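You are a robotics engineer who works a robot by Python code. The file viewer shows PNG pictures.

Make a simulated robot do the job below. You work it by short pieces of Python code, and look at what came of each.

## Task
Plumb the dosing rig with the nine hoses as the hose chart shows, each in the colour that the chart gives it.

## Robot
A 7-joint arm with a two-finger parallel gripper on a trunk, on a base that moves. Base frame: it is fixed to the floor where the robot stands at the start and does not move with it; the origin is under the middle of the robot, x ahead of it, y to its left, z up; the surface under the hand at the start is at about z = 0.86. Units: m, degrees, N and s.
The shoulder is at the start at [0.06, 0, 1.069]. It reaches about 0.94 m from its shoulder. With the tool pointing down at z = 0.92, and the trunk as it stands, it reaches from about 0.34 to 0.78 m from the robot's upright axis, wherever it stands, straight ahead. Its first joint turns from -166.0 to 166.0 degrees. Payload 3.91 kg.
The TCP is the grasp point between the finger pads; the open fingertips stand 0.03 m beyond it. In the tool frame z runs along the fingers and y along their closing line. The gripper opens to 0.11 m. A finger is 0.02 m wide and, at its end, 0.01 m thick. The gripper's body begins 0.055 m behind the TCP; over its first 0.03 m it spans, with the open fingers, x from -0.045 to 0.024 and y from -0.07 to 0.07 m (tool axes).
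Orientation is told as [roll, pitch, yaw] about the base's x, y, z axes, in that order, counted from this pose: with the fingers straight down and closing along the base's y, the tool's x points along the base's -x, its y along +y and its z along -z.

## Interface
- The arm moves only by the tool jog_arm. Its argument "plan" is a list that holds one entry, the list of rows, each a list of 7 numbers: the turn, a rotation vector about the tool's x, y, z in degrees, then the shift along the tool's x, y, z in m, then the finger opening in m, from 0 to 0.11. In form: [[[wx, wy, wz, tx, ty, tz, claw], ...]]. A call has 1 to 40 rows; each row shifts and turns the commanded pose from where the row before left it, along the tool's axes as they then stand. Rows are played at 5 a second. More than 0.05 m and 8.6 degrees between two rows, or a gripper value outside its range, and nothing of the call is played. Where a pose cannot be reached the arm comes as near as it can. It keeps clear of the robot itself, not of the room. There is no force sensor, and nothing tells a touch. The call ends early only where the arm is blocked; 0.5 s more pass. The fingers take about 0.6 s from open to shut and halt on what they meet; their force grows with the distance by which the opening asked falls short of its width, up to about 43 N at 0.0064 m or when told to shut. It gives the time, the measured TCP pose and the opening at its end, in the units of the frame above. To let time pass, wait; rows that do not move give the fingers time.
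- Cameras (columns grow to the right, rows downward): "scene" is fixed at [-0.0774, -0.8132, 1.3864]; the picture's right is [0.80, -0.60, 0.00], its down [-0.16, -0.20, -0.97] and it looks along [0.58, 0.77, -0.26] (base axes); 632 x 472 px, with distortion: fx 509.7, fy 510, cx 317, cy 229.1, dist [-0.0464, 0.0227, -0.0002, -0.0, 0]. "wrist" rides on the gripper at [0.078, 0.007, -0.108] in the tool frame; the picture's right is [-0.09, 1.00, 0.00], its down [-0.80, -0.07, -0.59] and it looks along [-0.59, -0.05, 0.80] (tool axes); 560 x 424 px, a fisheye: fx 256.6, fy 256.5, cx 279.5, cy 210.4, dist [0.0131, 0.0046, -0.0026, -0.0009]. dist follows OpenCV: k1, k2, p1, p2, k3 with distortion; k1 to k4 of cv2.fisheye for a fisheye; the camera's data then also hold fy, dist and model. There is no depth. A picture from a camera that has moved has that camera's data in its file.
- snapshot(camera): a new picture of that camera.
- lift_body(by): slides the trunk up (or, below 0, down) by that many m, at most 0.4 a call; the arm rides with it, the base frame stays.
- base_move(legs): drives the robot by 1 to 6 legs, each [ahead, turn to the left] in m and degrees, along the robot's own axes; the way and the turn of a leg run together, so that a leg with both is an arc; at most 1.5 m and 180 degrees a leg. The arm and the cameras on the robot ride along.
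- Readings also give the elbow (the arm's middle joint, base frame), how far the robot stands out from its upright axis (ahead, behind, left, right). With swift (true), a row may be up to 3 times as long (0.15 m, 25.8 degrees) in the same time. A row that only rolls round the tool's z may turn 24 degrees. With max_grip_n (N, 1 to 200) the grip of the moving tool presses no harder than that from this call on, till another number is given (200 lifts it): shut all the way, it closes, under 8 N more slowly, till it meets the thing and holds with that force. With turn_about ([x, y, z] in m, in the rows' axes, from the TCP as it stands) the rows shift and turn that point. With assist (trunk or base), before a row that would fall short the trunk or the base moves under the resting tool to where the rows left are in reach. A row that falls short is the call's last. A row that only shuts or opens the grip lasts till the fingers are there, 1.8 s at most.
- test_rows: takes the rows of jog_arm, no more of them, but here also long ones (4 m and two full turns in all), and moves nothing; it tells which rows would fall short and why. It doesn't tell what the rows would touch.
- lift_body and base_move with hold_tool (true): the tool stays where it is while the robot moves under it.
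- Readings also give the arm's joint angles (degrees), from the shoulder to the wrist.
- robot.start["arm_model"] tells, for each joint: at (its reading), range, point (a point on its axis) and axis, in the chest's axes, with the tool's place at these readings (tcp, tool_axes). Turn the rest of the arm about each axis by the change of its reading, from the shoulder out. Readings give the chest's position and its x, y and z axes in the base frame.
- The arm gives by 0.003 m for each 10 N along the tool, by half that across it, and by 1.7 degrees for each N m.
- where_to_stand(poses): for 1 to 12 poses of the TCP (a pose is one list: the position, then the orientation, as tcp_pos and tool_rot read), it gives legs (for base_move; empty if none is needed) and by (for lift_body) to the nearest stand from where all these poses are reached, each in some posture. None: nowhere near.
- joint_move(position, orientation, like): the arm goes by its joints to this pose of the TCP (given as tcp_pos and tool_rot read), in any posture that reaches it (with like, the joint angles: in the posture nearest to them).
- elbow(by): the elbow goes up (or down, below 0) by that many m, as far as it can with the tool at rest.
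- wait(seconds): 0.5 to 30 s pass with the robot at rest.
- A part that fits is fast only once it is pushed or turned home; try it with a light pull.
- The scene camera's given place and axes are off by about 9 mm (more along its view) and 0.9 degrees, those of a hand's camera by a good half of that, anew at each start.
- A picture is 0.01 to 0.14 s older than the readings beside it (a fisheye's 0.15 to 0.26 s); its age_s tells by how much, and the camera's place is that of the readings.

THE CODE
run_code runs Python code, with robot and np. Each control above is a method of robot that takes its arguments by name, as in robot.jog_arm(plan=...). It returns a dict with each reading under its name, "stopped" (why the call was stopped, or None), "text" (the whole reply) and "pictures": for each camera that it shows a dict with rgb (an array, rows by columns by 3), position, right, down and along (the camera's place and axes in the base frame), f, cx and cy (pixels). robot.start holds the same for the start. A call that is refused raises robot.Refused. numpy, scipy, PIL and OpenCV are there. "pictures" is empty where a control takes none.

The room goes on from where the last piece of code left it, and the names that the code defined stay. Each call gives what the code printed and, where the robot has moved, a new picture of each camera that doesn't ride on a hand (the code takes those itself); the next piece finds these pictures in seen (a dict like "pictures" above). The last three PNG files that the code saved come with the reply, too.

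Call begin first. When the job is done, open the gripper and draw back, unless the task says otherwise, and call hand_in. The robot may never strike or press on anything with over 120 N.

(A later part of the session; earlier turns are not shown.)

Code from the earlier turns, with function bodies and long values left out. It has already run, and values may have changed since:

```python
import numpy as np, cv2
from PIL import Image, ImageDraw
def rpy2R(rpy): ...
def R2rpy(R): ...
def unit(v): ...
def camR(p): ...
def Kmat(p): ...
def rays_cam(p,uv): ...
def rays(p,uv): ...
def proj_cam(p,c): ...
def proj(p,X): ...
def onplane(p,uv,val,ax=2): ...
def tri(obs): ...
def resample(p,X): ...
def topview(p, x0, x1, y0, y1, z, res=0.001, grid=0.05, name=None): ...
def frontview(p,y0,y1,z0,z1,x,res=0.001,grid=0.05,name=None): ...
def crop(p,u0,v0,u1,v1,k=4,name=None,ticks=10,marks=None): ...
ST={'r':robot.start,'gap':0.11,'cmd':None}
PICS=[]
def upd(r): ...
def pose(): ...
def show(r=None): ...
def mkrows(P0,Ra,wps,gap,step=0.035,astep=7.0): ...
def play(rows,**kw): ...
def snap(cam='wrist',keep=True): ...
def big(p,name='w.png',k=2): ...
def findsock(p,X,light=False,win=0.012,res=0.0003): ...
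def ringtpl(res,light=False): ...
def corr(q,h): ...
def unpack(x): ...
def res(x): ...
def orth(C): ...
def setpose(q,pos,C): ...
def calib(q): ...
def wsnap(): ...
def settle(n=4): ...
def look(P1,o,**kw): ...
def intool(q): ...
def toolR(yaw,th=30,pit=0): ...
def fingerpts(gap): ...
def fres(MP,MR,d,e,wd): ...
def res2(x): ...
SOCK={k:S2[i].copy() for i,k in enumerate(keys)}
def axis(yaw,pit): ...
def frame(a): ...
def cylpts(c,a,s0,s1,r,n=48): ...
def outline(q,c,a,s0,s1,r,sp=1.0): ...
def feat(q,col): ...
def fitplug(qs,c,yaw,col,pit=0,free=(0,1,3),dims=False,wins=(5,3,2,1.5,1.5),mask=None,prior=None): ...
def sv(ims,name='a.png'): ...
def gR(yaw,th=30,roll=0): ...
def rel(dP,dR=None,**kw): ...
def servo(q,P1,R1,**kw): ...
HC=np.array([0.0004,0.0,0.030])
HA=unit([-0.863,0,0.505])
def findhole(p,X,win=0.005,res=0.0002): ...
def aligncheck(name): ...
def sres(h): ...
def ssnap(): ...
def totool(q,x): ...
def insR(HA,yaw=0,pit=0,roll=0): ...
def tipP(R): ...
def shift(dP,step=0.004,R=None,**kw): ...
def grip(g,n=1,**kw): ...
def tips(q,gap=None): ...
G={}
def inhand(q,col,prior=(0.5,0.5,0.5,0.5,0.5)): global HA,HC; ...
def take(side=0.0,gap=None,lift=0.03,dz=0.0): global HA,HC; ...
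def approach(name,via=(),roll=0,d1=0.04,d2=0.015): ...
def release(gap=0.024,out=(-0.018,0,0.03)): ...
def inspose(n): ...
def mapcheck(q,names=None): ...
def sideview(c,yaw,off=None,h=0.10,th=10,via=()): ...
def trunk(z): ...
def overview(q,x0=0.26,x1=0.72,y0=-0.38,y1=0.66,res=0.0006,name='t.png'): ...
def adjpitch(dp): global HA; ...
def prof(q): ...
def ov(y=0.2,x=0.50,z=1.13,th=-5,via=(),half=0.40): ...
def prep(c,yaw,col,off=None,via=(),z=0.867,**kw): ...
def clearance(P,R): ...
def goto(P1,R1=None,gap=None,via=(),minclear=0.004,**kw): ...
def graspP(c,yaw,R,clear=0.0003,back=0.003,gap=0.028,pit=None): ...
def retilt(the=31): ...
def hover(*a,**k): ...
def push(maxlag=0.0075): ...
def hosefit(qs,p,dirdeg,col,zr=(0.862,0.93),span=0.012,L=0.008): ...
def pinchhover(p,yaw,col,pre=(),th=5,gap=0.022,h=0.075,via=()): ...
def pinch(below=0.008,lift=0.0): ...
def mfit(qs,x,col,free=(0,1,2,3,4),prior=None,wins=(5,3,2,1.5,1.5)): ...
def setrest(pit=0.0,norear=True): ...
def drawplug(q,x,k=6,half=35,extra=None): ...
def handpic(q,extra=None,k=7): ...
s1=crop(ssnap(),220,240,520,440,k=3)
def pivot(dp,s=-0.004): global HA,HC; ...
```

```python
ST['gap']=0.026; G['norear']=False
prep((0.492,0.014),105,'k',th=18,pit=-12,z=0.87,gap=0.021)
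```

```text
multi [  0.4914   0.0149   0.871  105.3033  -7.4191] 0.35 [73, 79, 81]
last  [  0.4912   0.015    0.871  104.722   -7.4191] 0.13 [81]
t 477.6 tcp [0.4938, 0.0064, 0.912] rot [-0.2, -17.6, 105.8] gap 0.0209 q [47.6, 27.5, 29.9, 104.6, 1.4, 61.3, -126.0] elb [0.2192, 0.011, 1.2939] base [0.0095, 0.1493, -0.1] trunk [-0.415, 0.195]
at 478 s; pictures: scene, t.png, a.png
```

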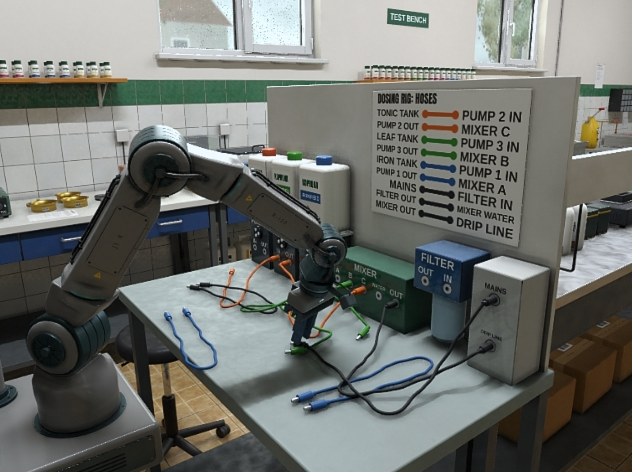

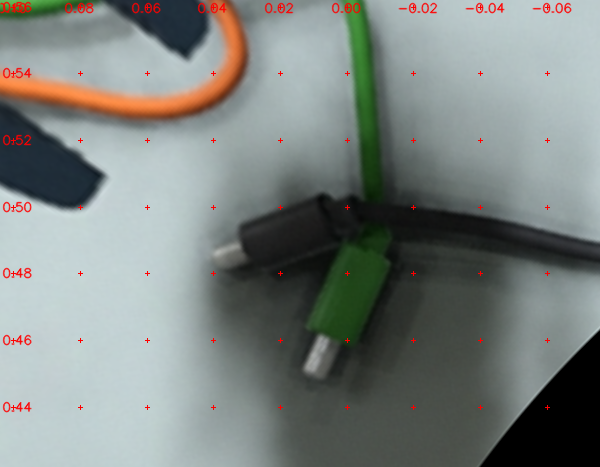

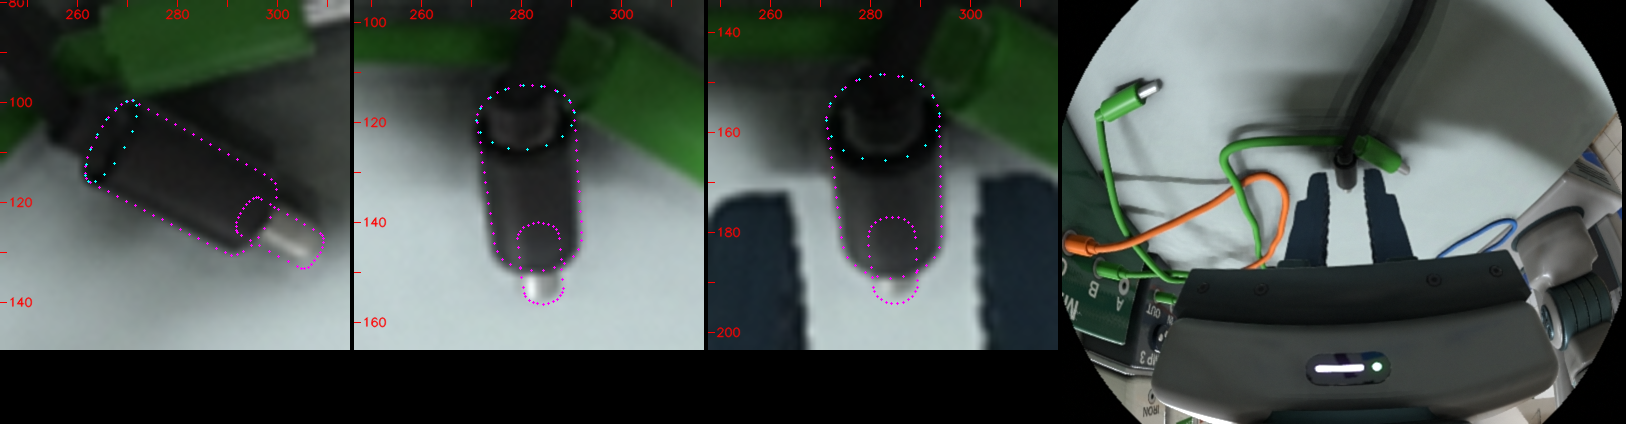

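```python
setrest(-15); G['back']=0.002; retilt(32); take(side=-0.001)
```

```text
[  0.4914   0.0151   0.8704 103.4751 -15.    ] 0.11 [55]
[  0.4913   0.0175   0.8704 104.8598 -15.    ] 0.09 [66]
[  0.4906   0.0174   0.8704 104.9033 -15.    ] 0.12 [64]
last  [  0.4915   0.0177   0.8704 105.6327 -15.    ] 0.09 [59]
down: off by [ 1.3 -0.1 -0.6]
x3 [  0.4923   0.017    0.8704 107.3614 -15.    ] 0.12 [51]
in tool [0.0013 0.0017 0.026 ] [-0.8465  0.0312  0.5315]
t 484.0 tcp [0.4936, 0.0107, 0.9251] rot [0.2, -17.2, 105.4] gap 0.0134 q [47.2, 25.8, 30.1, 104.3, 1.6, 62.8, -124.9] elb [0.2152, 0.0201, 1.298] base [0.0095, 0.1493, -0.1] trunk [-0.415, 0.195]  
in hand change mm [0.2 0.  0.3] pitch 0.0 0.12 [18]
at 484 s; pictures: scene, d.png, a.png
```

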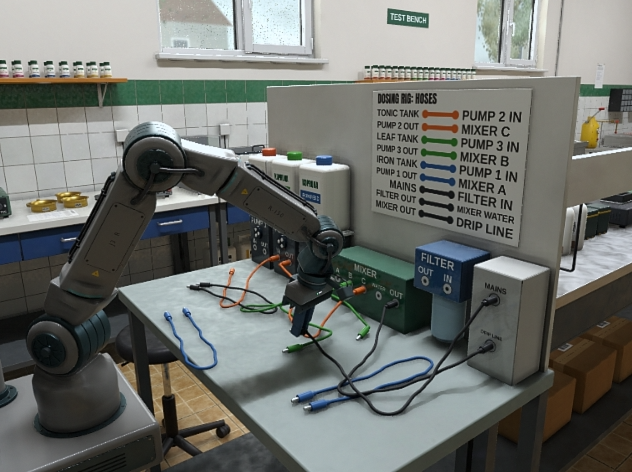

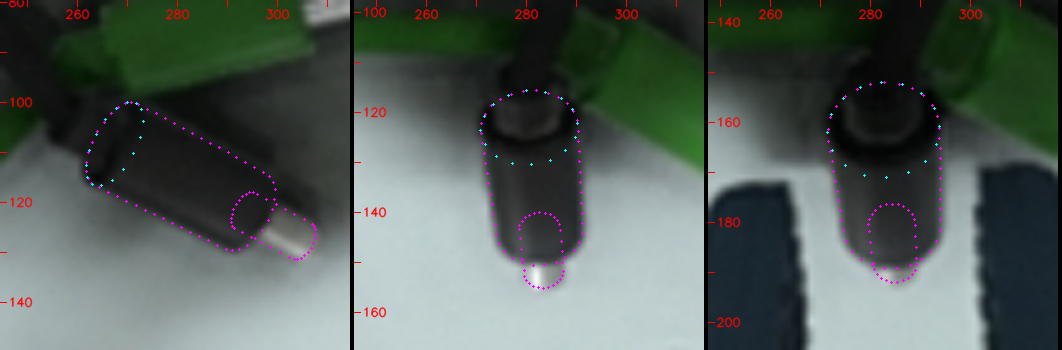

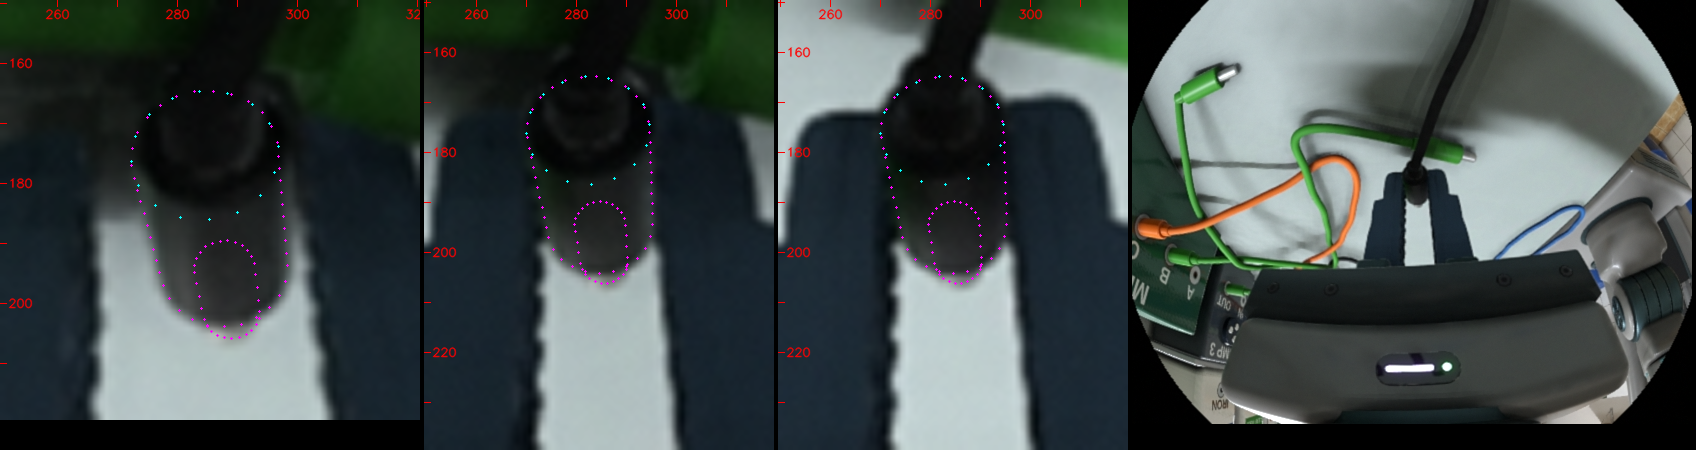

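```python
pivot(1.5)
goto((0.55,-0.13,1.06),gR(30,28),via=[((0.50,0.0,1.0),gR(90,22))],step=0.025,fix=0)
approach('FIN',d2=0.022)
```

```text
FIN hole-map [ 0.   0.6 -0.6] score 0.97 hole-tip [39.7  0.7 -0.5] axis yaw 0.4 pitch -0.1
FIN hole-map [ 0.   0.8 -0.6] score 0.95 hole-tip [22.3 -0.1  0. ] axis yaw -0.1 pitch -0.1
t 490.4 tcp [0.6534, -0.1929, 1.0298] rot [-0.1, -30.6, 0.0] gap 0.0134 q [39.4, 34.1, 7.0, 71.5, 16.7, 50.0, -42.4] elb [0.2584, -0.0035, 1.2645] base [0.0095, 0.1493, -0.1] trunk [-0.415, 0.195]  
in hand change mm [0. 0. 0.] pitch 0.1 0.1 [7]
at 490 s; pictures: scene, b.png
```

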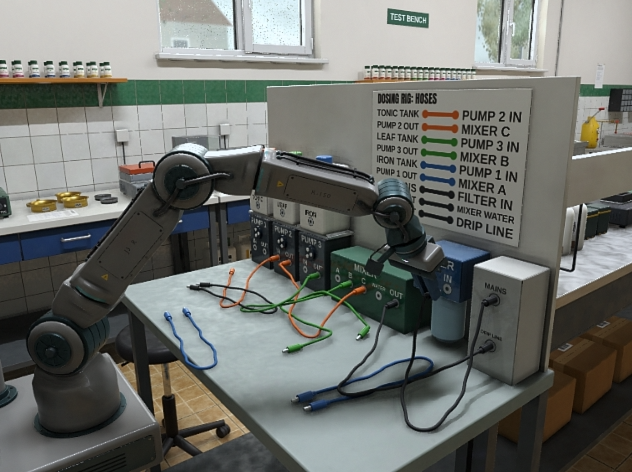

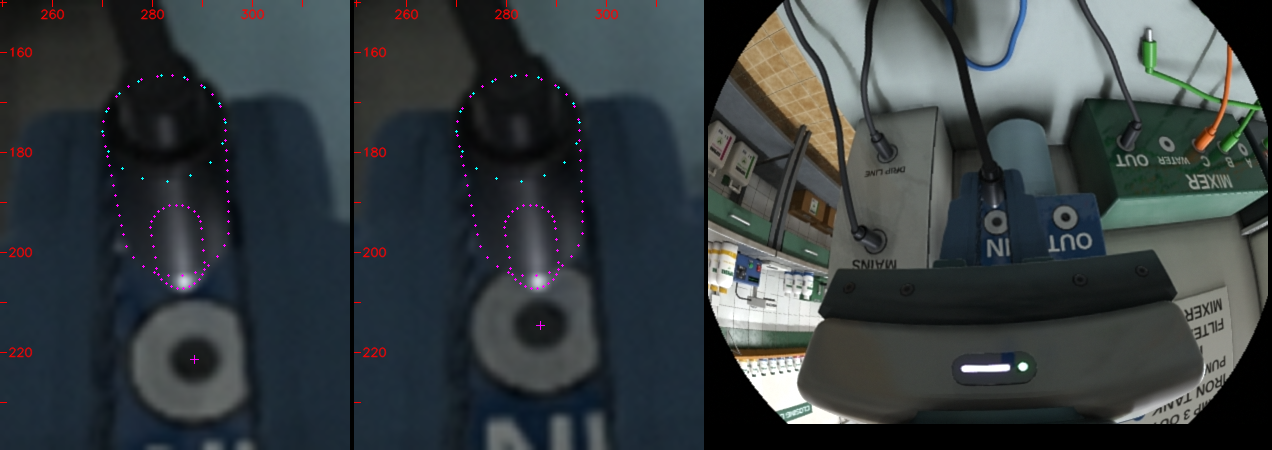

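```python
G['d'][2]-=0.0002
if push():
    release()
    ST['gap']=0.11
    qs1=look((0.60,-0.10,1.09),gR(-50,12),via=[((0.63,-0.19,1.10),gR(0,28))]); big(qs1)
```

```text
cmd 5.0 depth 2.6 lag [ 2.4 -0.5  1.2] [0.0, -30.4, -0.1] 0.0134 
 cmd 16.5 depth 11.3 lag [ 5.2  0.9 -0.8] [0.0, -30.1, -0.2] 0.0134 
 cmd 18.5 depth 11.6 lag [ 6.9  0.9 -1. ] [0.1, -29.9, -0.1] 0.0134 
 cmd 9.6 depth 10.9 lag [-1.3  0.7 -0.3] [-0.3, -30.8, -0.2] 0.0134 
 cmd 11.6 depth 11.0 lag [ 0.6  0.7 -0.4] [0.1, -30.7, -0.4] 0.0134 
HOME
seated: centre off mm [3.7 0.4 0. ] 0.24 [25]
t 504.2 tcp [0.5995, -0.1012, 1.0909] rot [-0.3, -11.9, -49.6] gap 0.1094 q [16.2, 25.9, -10.6, 71.2, -0.5, 72.6, 24.4] elb [0.2571, 0.0872, 1.2953] base [0.0095, 0.1493, -0.1] trunk [-0.415, 0.195]
at 504 s; pictures: scene, c.png, w.png
```

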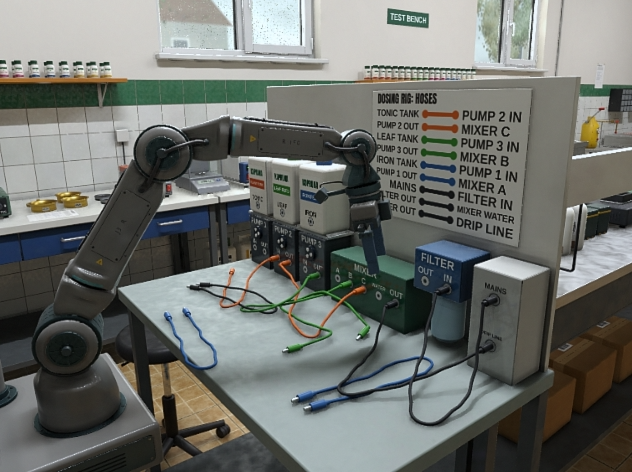

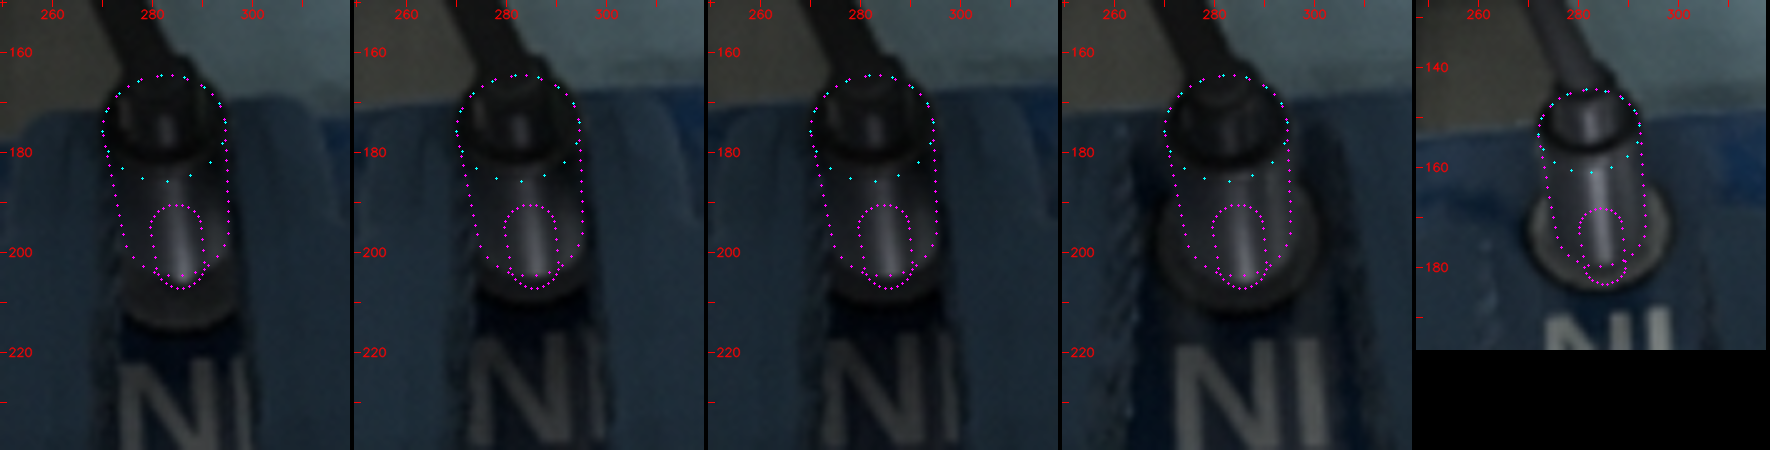

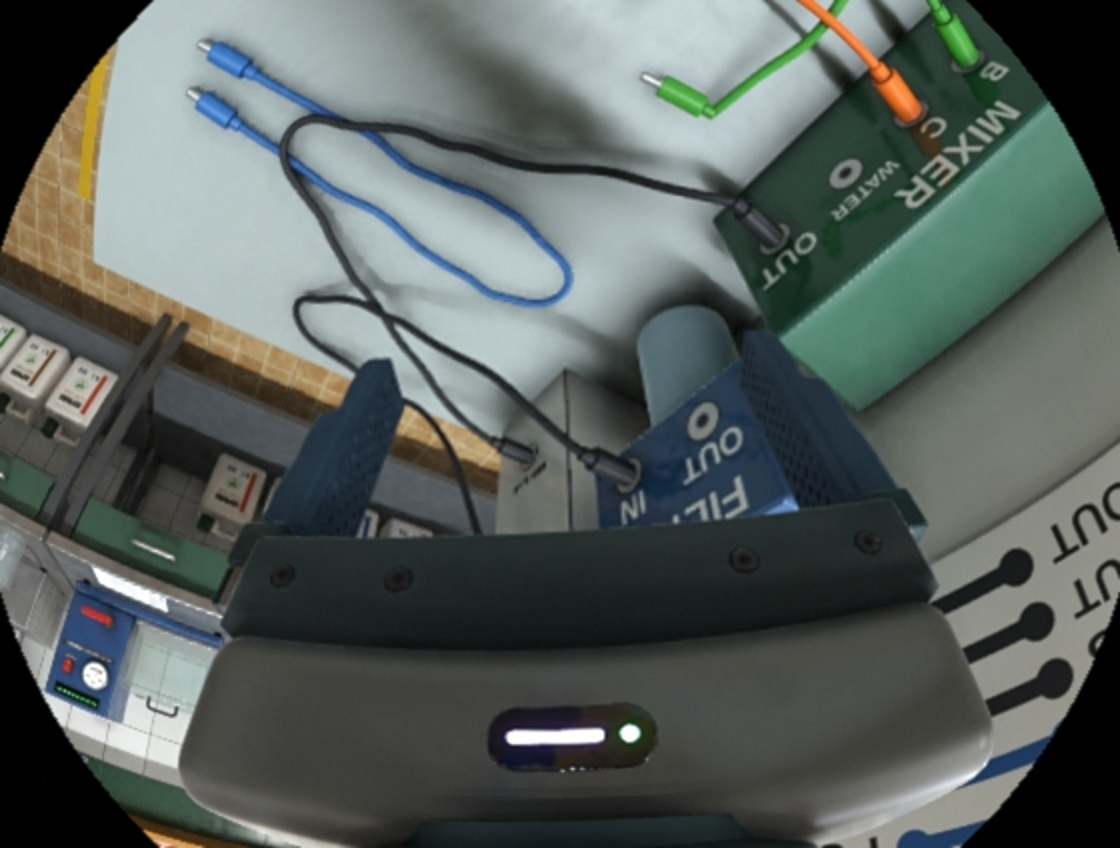

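```python
src20=r'''
def seatpic(q,name,res=0.00015):
    # view rectified on the plane through the plug's axis that faces the camera
    X0=SOCK[name]; d=q['position']-X0; d[0]=0; d=unit(d); w=np.cross(d,[1.,0,0])
    xs=np.arange(-0.045,0.012,res); ws=np.arange(-0.016,0.016,res)
    Wg,Xg=np.meshgrid(ws,xs,indexing='ij')
    im=np.ascontiguousarray(resample(q,X0+Xg[...,None]*np.array([1.,0,0])+Wg[...,None]*w))
    im=np.clip(255*(im/255.)**0.7,0,255).astype(np.uint8)
    for xx in (0,-0.026):
        u=int((xx+0.045)/res); cv2.line(im,(u,0),(u,25),(255,0,255),1); cv2.line(im,(u,im.shape[0]-25),(u,im.shape[0]),(255,0,255),1)
    cv2.putText(im,'%s %.0f'%(name,np.degrees(np.arccos(-unit(q['position']-X0)[0]))),(3,14),0,0.5,(255,255,0),1,cv2.LINE_AA)
    return im
def grid(ims,n,name='a.png'):
    ims=list(ims)
    while len(ims)%n: ims.append(np.zeros_like(ims[0]))
    Image.fromarray(np.vstack([np.hstack([np.pad(i,((0,3),(0,3),(0,0))) for i in ims[k:k+n]]) for k in range(0,len(ims),n)])).save(name)
'''
open('h20.py','w').write(src20); exec(src20)
ST['gap']=0.03
qs2=look((0.63,-0.22,1.10),gR(-88,-5)); qs3=look((0.63,-0.03,1.04),gR(-88,-5),via=[((0.63,-0.08,1.10),gR(-88,-5))]); qs4=look((0.63,0.20,1.02),gR(-88,-5))
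grid([seatpic(qs2,'FIN'),seatpic(qs2,'MAINS'),seatpic(qs2,'DRIP'),seatpic(qs3,'MOUT'),seatpic(qs3,'C'),seatpic(qs3,'B'),seatpic(qs4,'P3OUT'),seatpic(qs4,'P2OUT')],4)
sv([q['rgb'] for q in (qs2,qs3,qs4)],'b.png')
```

```text
Traceback (most recent call last):
  File "code78", line 21, in <module>
    qs2=look((0.63,-0.22,1.10),gR(-88,-5)); qs3=look((0.63,-0.03,1.04),gR(-88,-5),via=[((0.63,-0.08,1.10),gR(-88,-5))]); qs4=look((0.63,0.20,1.02),gR(-88,-5))
RuntimeError: unreachable: would fall short: row 5, 6 (row 5: the arm is stretched; short by 0.006 m and 2.0 degrees; the last pose is in reach with the trunk moved by 0.1 m; with assist the robot looks for a place from which the rows are in reach)
at 504 s; pictures: scene
```

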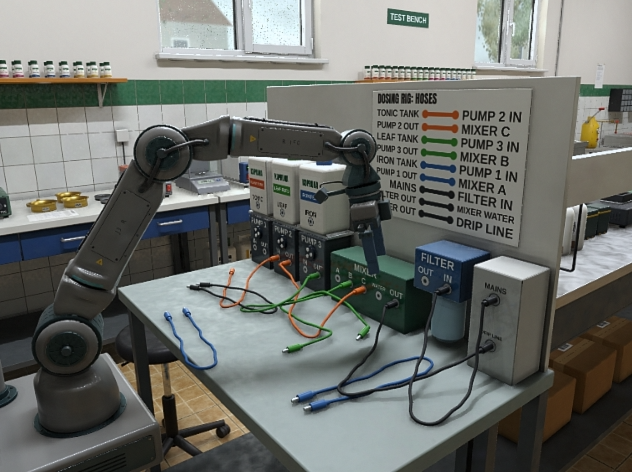

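```python
qs2=look((0.63,-0.18,1.10),gR(-88,10)); qs3=look((0.63,-0.03,1.04),gR(-88,0),via=[((0.63,-0.08,1.10),gR(-88,5))]); qs4=look((0.63,0.24,1.02),gR(-88,-5))
grid([seatpic(qs2,'FIN'),seatpic(qs2,'MAINS'),seatpic(qs2,'DRIP'),seatpic(qs3,'MOUT'),seatpic(qs3,'C'),seatpic(qs3,'B'),seatpic(qs4,'P3OUT'),seatpic(qs4,'P2OUT')],4)
sv([q['rgb'] for q in (qs2,qs3,qs4)],'b.png')
```

```text
t 506.8 tcp [0.6297, -0.1789, 1.0989] rot [0.0, -9.8, -88.0] gap 0.0302 q [21.2, 45.1, -18.0, 37.6, 4.6, 93.0, 54.8] elb [0.3375, 0.0301, 1.2143] base [0.0095, 0.1493, -0.1] trunk [-0.415, 0.195]  
t 509.4 tcp [0.6315, -0.0296, 1.041] rot [-0.1, 0.0, -88.1] gap 0.0302 q [8.9, 34.0, -15.0, 66.2, 8.4, 80.8, 65.2] elb [0.3055, 0.1035, 1.2635] base [0.0095, 0.1493, -0.1] trunk [-0.415, 0.195]  
t 511.9 tcp [0.6309, 0.2388, 1.0189] rot [0.2, 4.7, -88.2] gap 0.0302 q [-14.1, 30.0, -10.1, 76.0, 10.1, 74.2, 90.7] elb [0.2859, 0.1962, 1.2825] base [0.0095, 0.1493, -0.1] trunk [-0.415, 0.195]
at 512 s; pictures: scene, a.png, b.png
```

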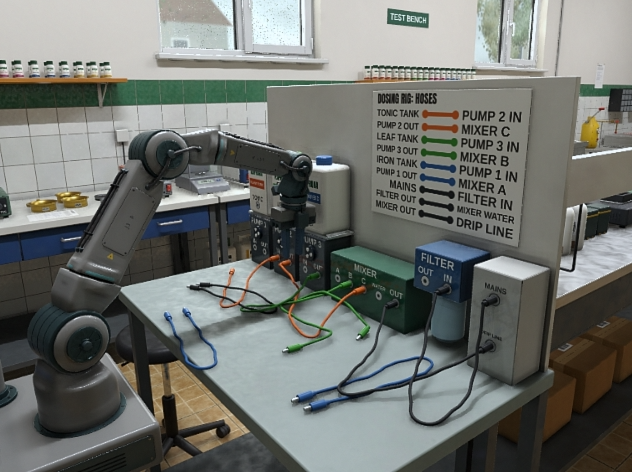

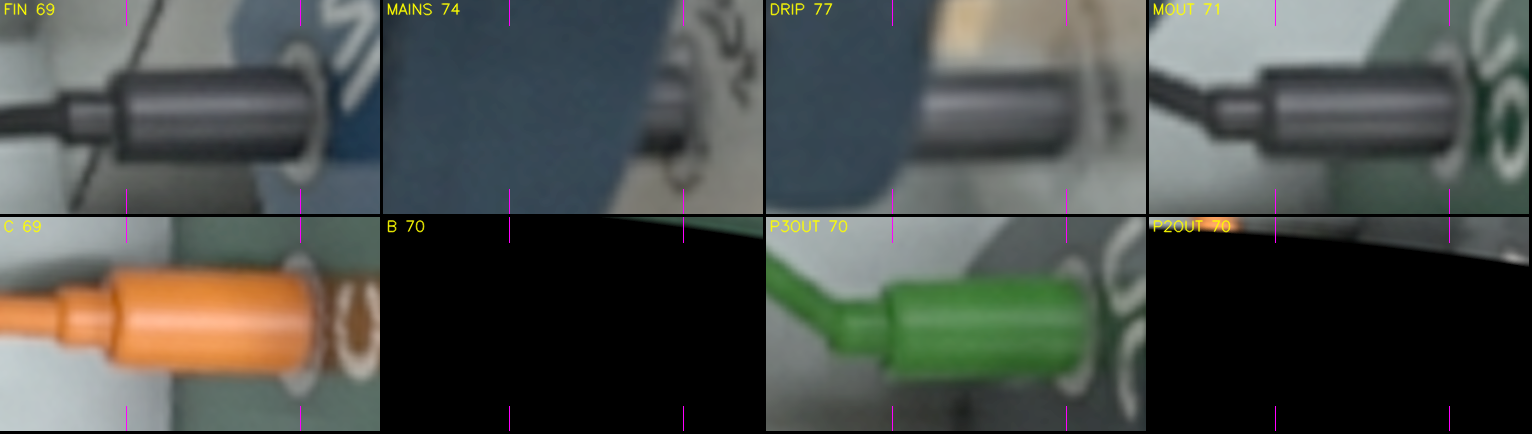

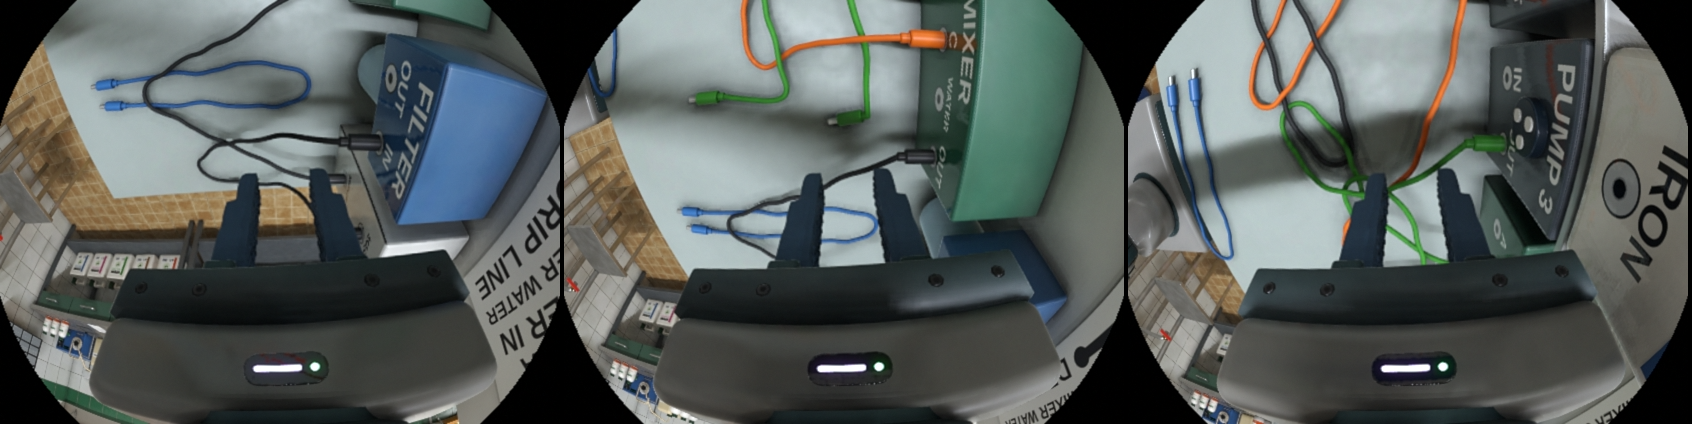

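```python
def test(wps):
    P,R=pose(); rows=mkrows(P,R,[(np.array(a,float),b) for a,b in wps],ST['gap'],step=0.12,astep=20)
    return robot.test_rows(plan=[rows])['text']
look((0.50,0.02,1.03),gR(0,5))
c=np.array([0.487,-0.006,0.892])
for sgn,yaw in ((1,160),(-1,-200)):
    print(yaw,test([(c+[0,0,0.12],gR(yaw/2,15)),(c+[0,0,0.08],gR(yaw,30)),(c,gR(yaw,30))]))
overview(PICS[-1],y0=-0.2,y1=0.35,x0=0.38,res=0.0004)
```

```text
t 515.9 tcp [0.501, 0.0207, 1.0285] rot [0.3, -5.0, 0.3] gap 0.0302 q [12.8, 9.4, -4.9, 104.3, 2.9, 61.7, -19.2] elb [0.1623, 0.1217, 1.3422] base [0.0095, 0.1493, -0.1] trunk [-0.415, 0.195]  
160 every row is in reach
-200 every row is in reach
at 516 s; pictures: scene, t.png
```

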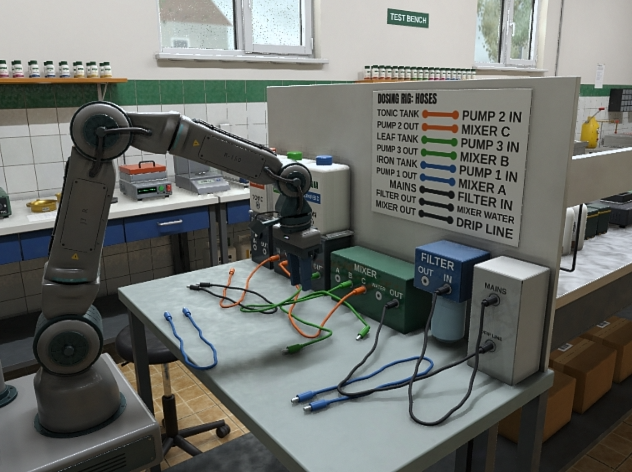

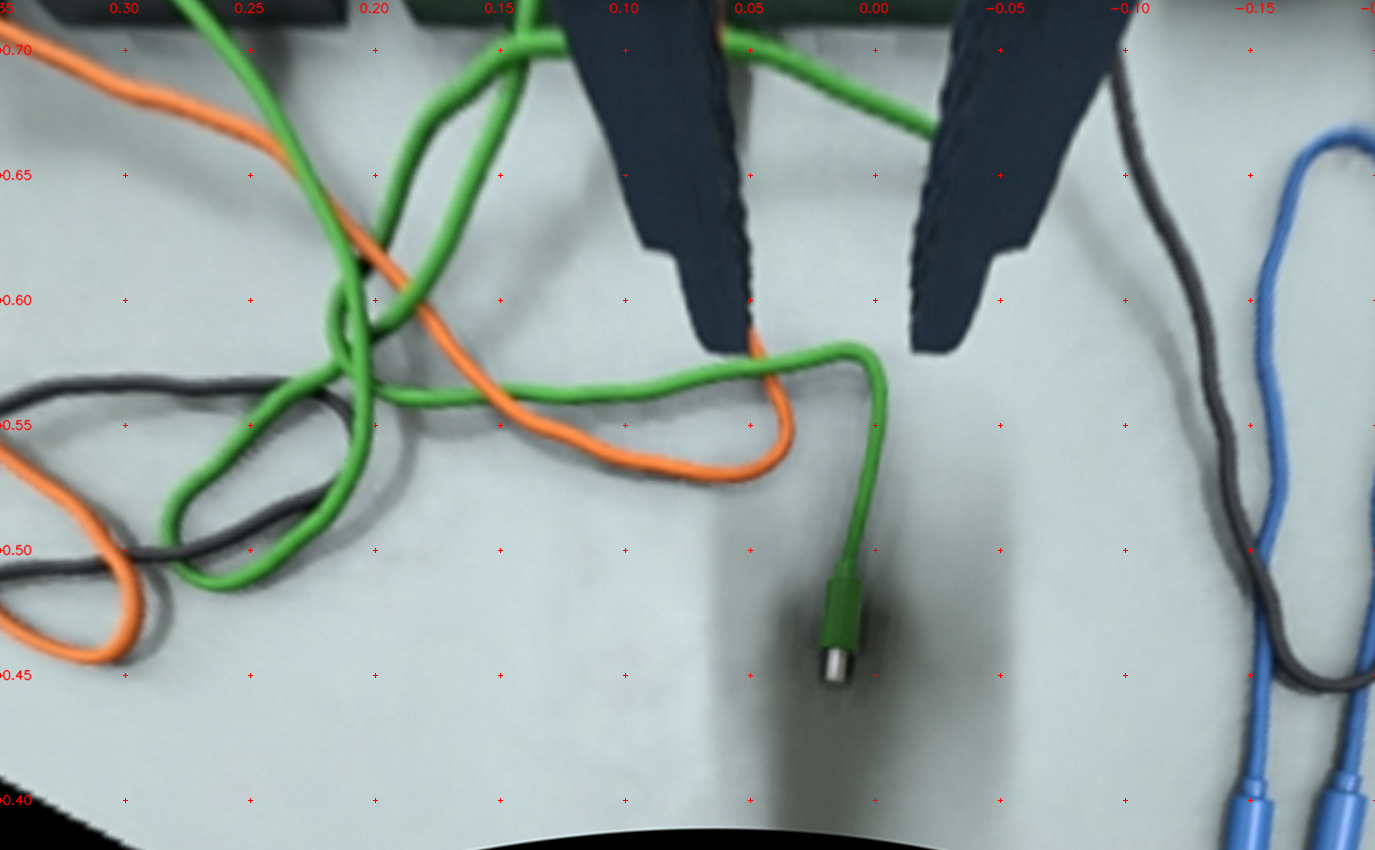

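```python
ST['gap']=0.026; G['norear']=False; trunk(1.02)
prep((0.476,0.013),-186,'g',off=50,via=[((0.49,0.02,1.0),gR(-70,8))])
```

```text
multi [   0.4737    0.0138    0.8697 -185.6359   -6.5499] 0.3 [93, 75, 68]
last  [   0.4742    0.0134    0.8697 -186.2004   -6.5499] 0.31 [68]
t 526.9 tcp [0.4892, 0.0132, 0.9123] rot [0.1, -30.1, 174.6] gap 0.0262 q [-7.5, 41.7, -32.8, 95.1, 12.2, 78.2, 155.9] elb [0.3432, 0.1643, 1.2812] base [0.0095, 0.1493, -0.1] trunk [-0.466, 0.144]
at 527 s; pictures: scene, t.png, a.png
```

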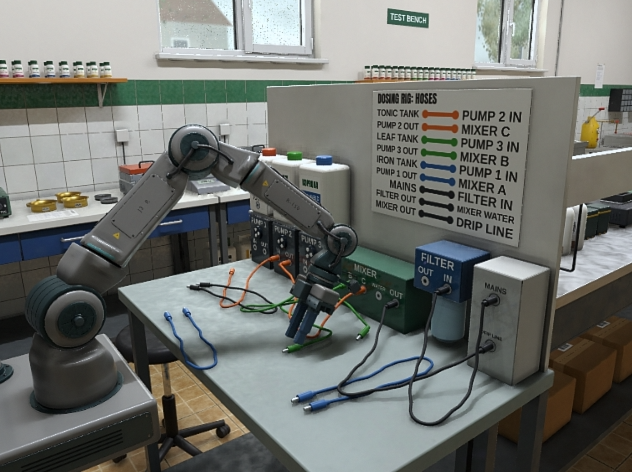

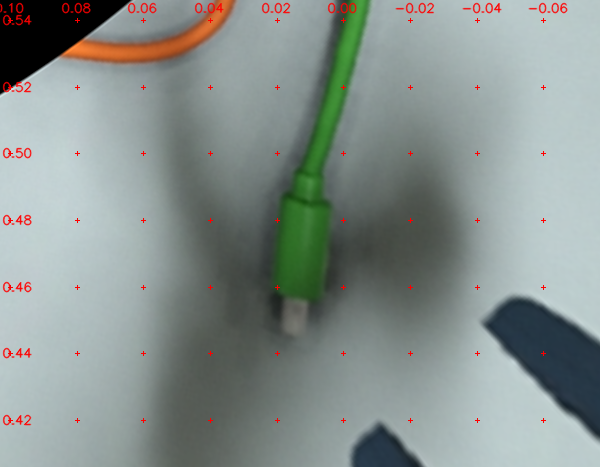

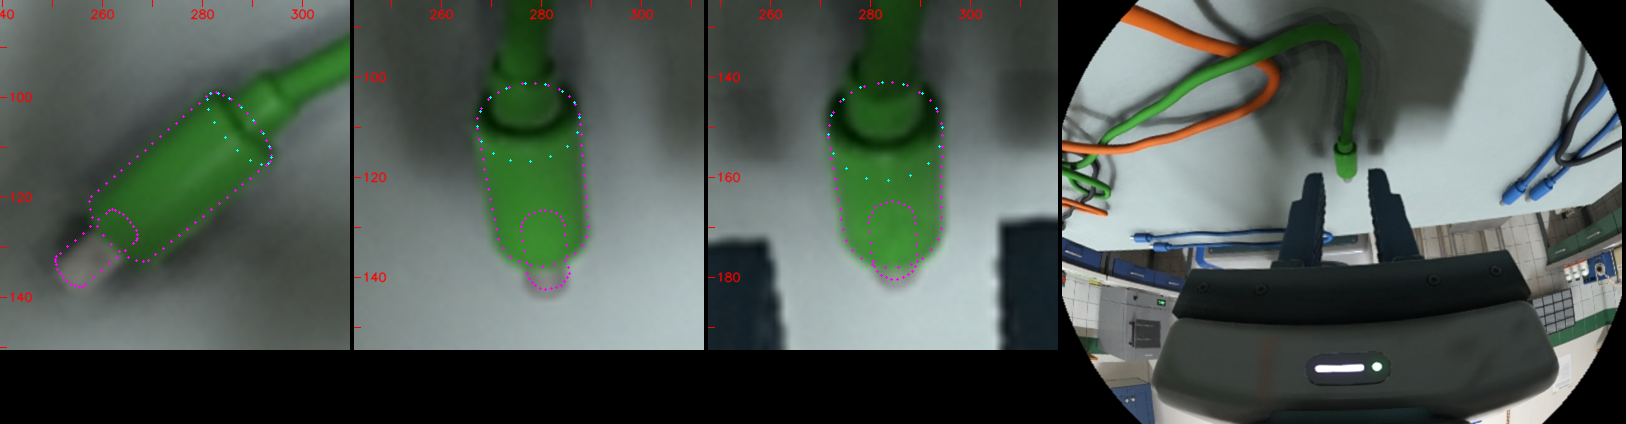

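```python
x=G['x'].copy(); x[4]=0; print(mfit(G['qs'],x,'g',free=(0,1,2,3)))
setrest(0,norear=False); take()
```

```text
(array([   0.4736,    0.0137,    0.869 , -186.8981,    0.    ,    0.0069,    0.026 ]), 0.3383950281569529, [95, 81, 77])
[   0.4725    0.0128    0.867  -186.3654    0.    ] 0.1 [95]
[   0.4715    0.0145    0.867  -186.0526    0.    ] 0.15 [81]
[   0.4715    0.0138    0.867  -186.1275    0.    ] 0.21 [76]
down: off by [ 0.3 -0.7  0.5]
x3 [   0.4709    0.0138    0.867  -186.1322    0.    ] 0.14 [73]
in tool [-0.0003 -0.0006  0.0288] [-0.8668 -0.0035  0.4987]
t 531.3 tcp [0.4859, 0.0121, 0.9193] rot [-0.2, -29.9, 174.2] gap 0.0133 q [-7.6, 40.7, -33.4, 95.6, 12.2, 78.7, 155.6] elb [0.3388, 0.1632, 1.2877] base [0.0095, 0.1493, -0.1] trunk [-0.466, 0.144]  
in hand change mm [0.3 0.  0.4] pitch 0.5 0.19 [21]
at 531 s; pictures: scene, d.png, a.png
```

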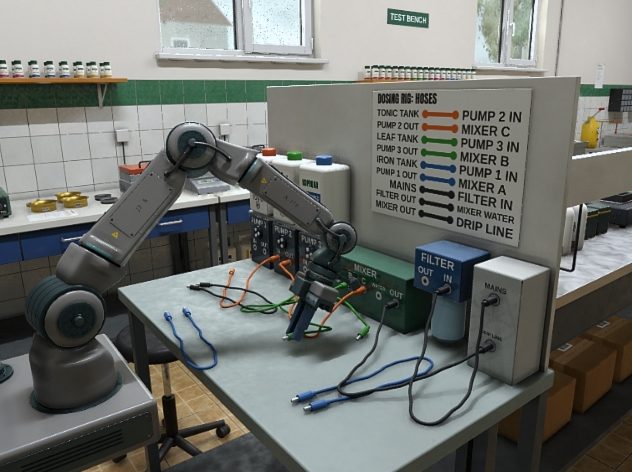

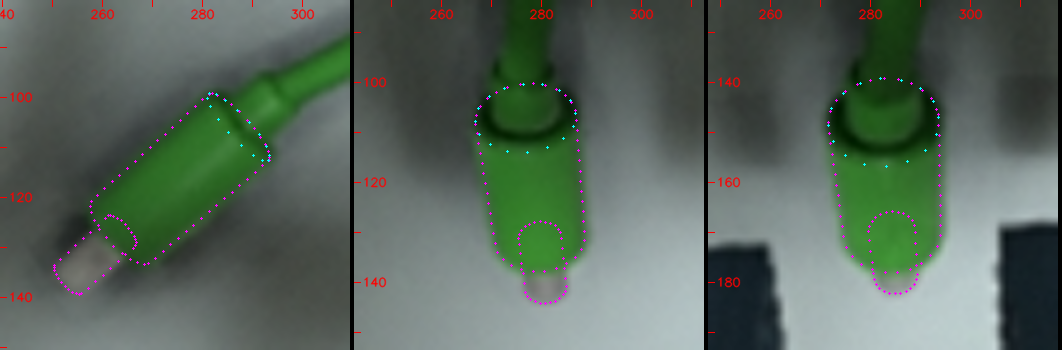

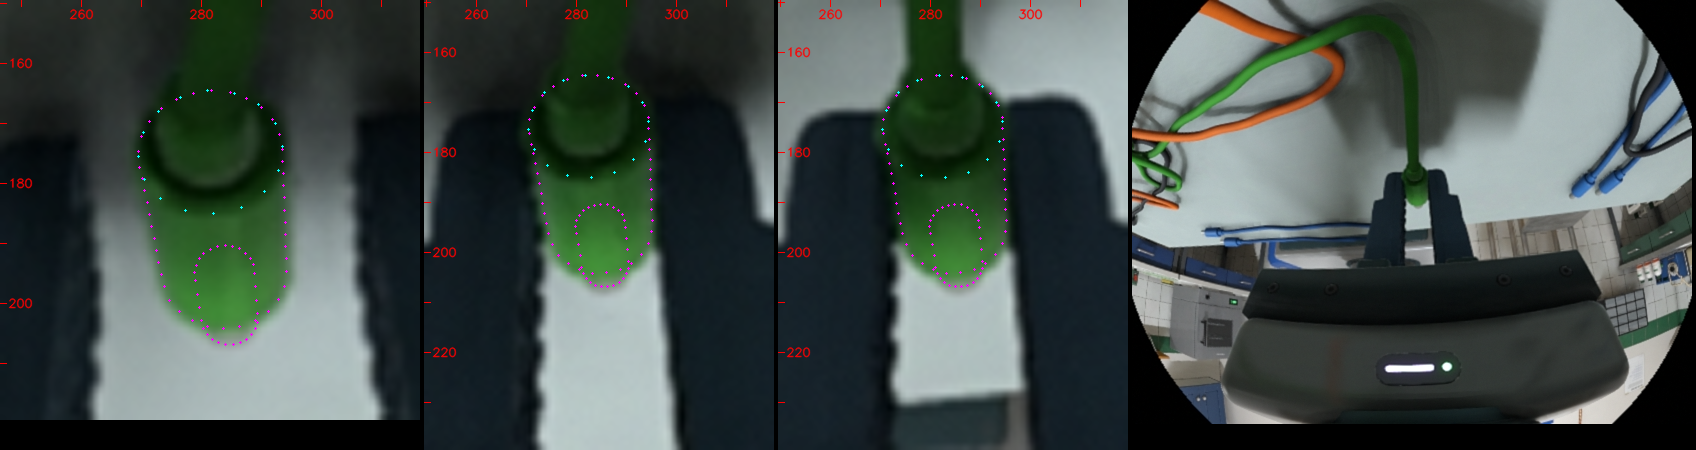

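```python
ims=[]
goto((0.47,-0.03,0.98),gR(-130,25),step=0.015,fix=0)
for P1,R1 in (((0.46,-0.11,0.985),gR(-70,25)),((0.45,-0.18,0.99),gR(-20,20)),((0.44,-0.25,1.0),gR(-10,25))):
    goto(P1,R1,step=0.008,fix=0); settle(); print(np.round((pose()[0]-P1)*1000,1),ST['r']['finger_gap'])
    ims.append(crop(ssnap(),210,240,410,390,k=3))
sv(ims,'s.png'); big(wsnap())
```

```text
[0.7 0.2 0.6] 0.0133
[-0.2  1.7 -0.7] 0.0134
[ 0.7  0.8 -0.1] 0.0133
at 543 s; pictures: scene, s.png, w.png
```

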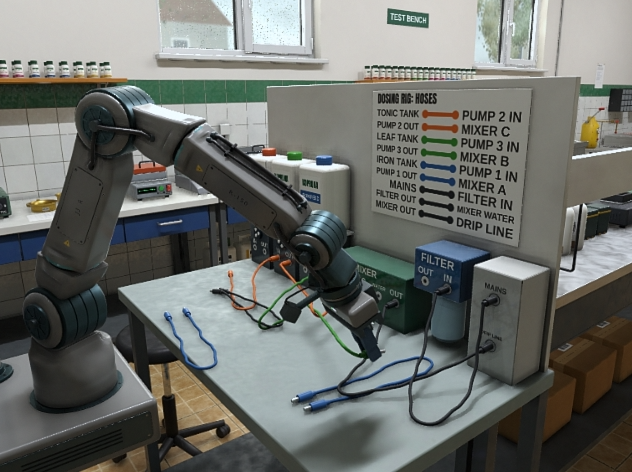

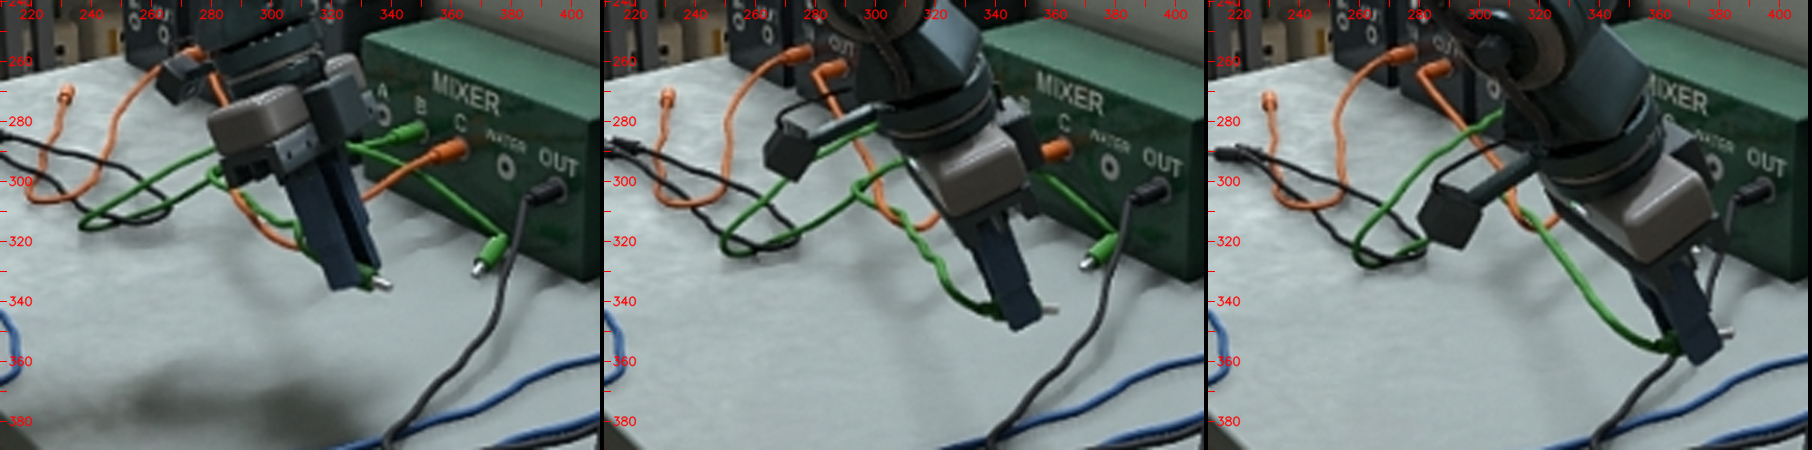

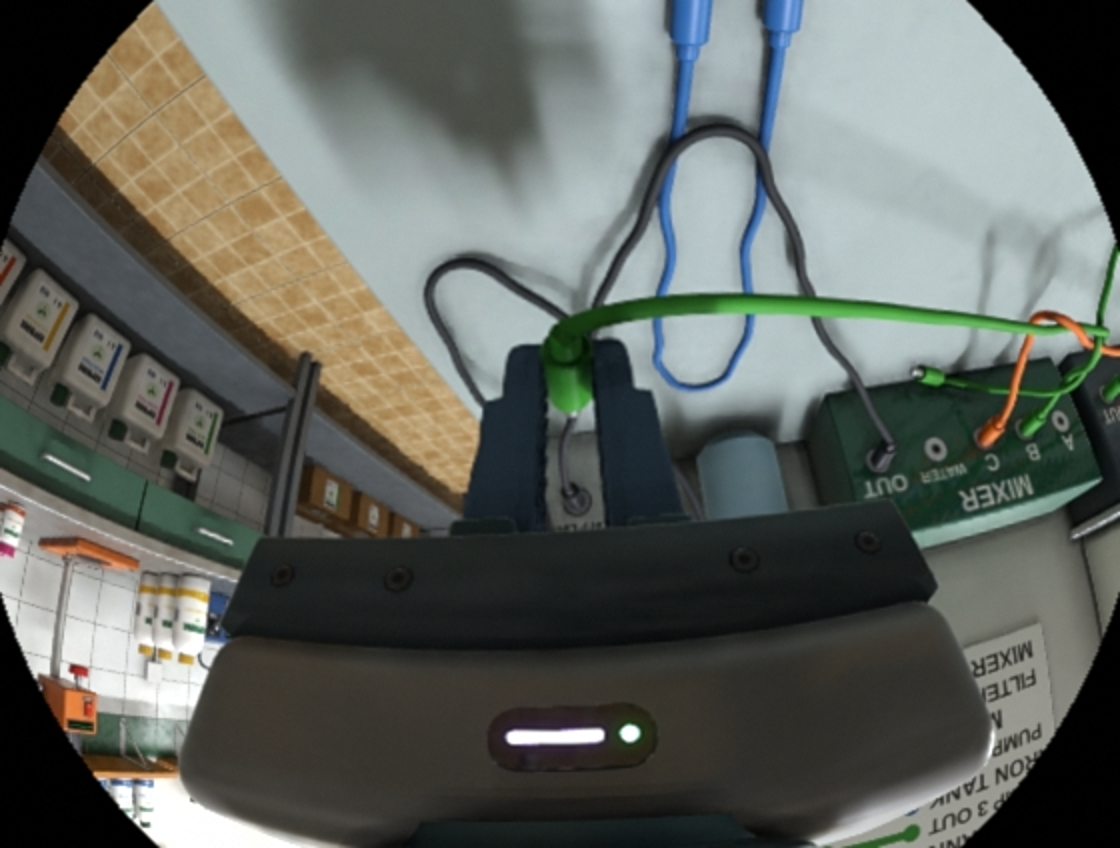

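```python
ims=[]; ws=[]
for i in range(3):
    P1=pose()[0]+[0,-0.015,0]
    goto(P1,gR(-5+5*i,25),step=0.004,fix=0); settle(); print(np.round((pose()[0]-P1)*1000,1),ST['r']['finger_gap'])
    q=wsnap(); ws.append(crop(q,260,120,560,250,k=4))
Image.fromarray(np.vstack(ws)).save('w.png')
```

```text
[ 0.7 -1.8  0.5] 0.0133
[-2.1  0.  -0.2] 0.0133
[ 1.2  2.  -1.1] 0.0133
at 549 s; pictures: scene, w.png
```

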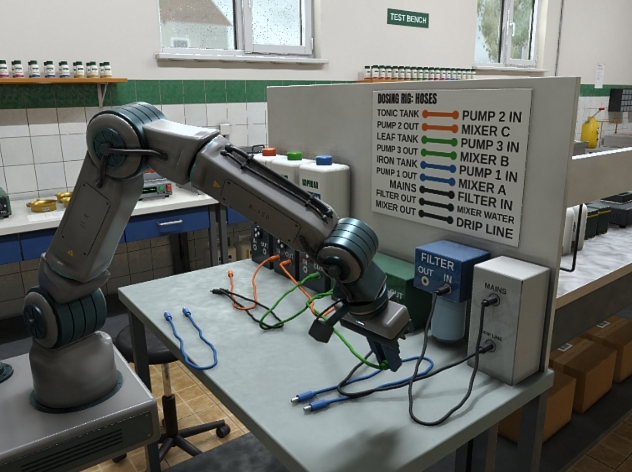

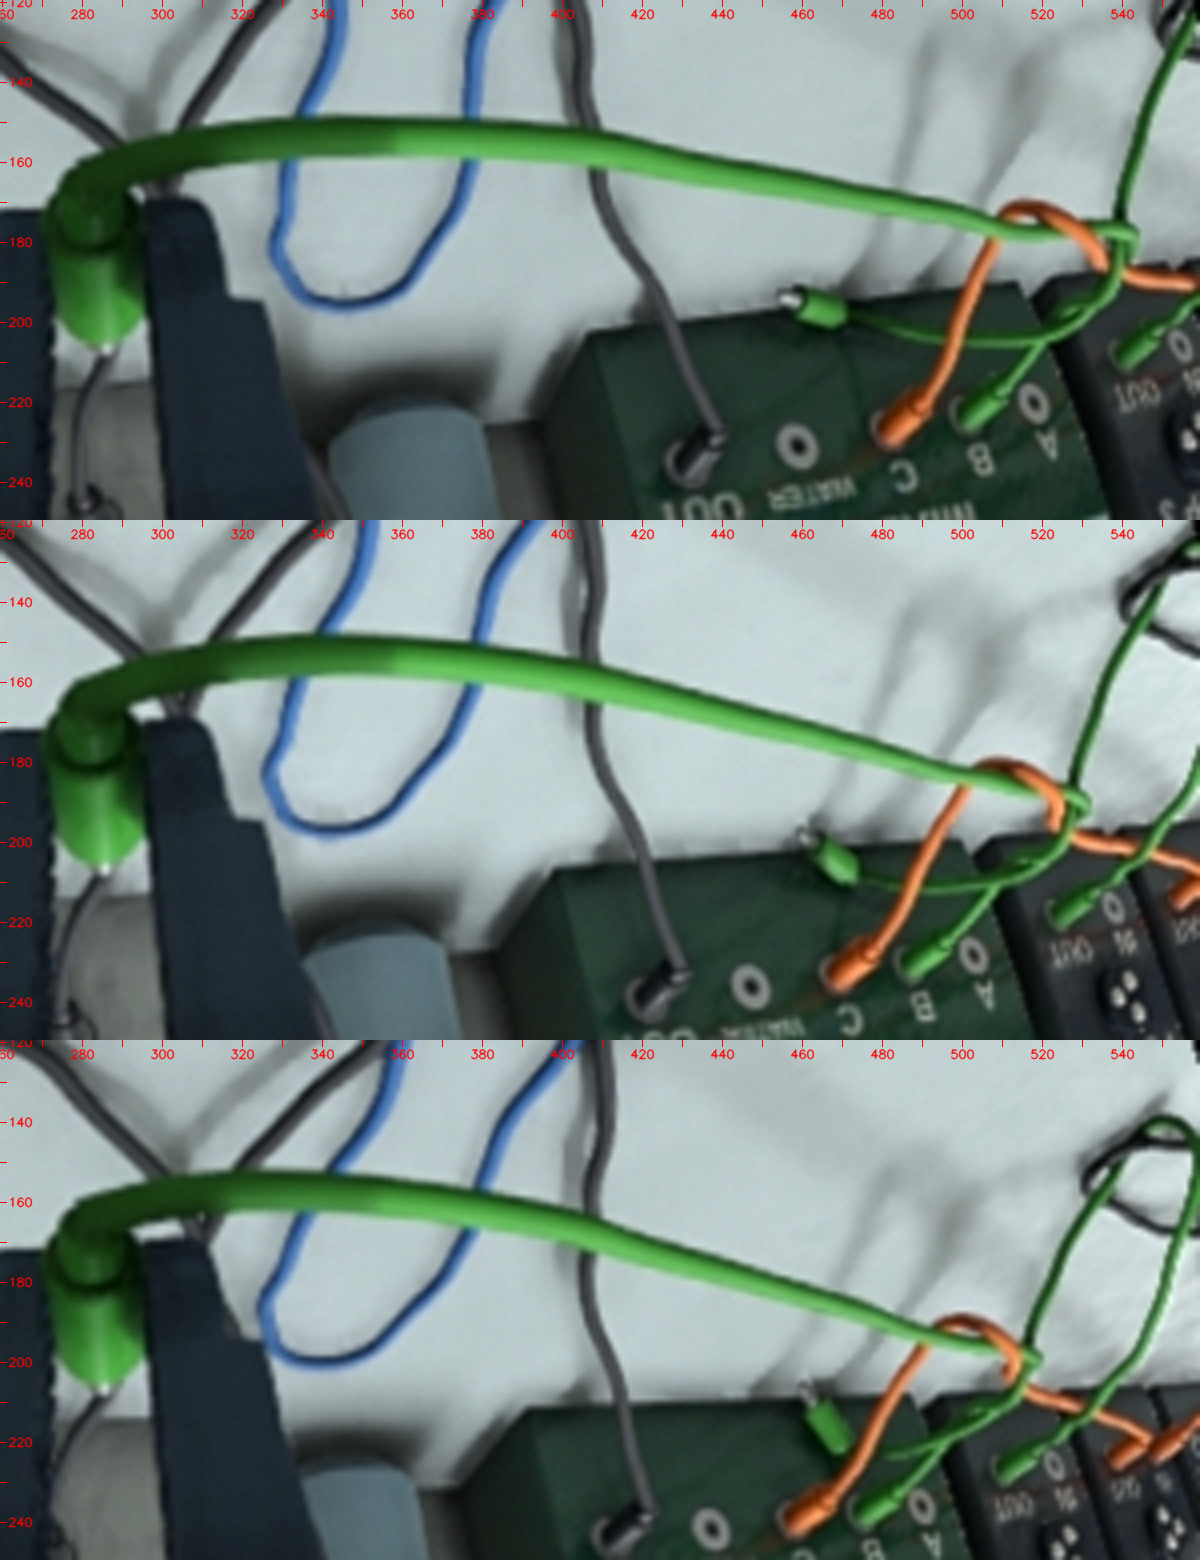

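```python
ws=[]
for P1 in ((0.425,-0.33,1.01),(0.41,-0.365,1.02),(0.395,-0.395,1.03)):
    goto(P1,gR(5,25,-10),step=0.005,fix=0); settle(); print(np.round((pose()[0]-P1)*1000,1),ST['r']['finger_gap'])
    q=wsnap(); ws.append(crop(q,260,130,560,260,k=4))
Image.fromarray(np.vstack(ws)).save('w.png'); show()
```

```text
[-0.4 -3.   1.2] 0.0133
[ 0.7  0.3 -0.3] 0.0133
[ 0.2 -0.6  0.8] 0.0133
t 560.8 tcp [0.3952, -0.3956, 1.0308] rot [-11.4, -24.7, 9.9] gap 0.0133 q [74.5, 33.1, 14.0, 81.5, 16.3, 48.9, -80.2] elb [0.1385, -0.0791, 1.3199] base [0.0095, 0.1493, -0.1] trunk [-0.466, 0.144]
at 561 s; pictures: scene, w.png
```

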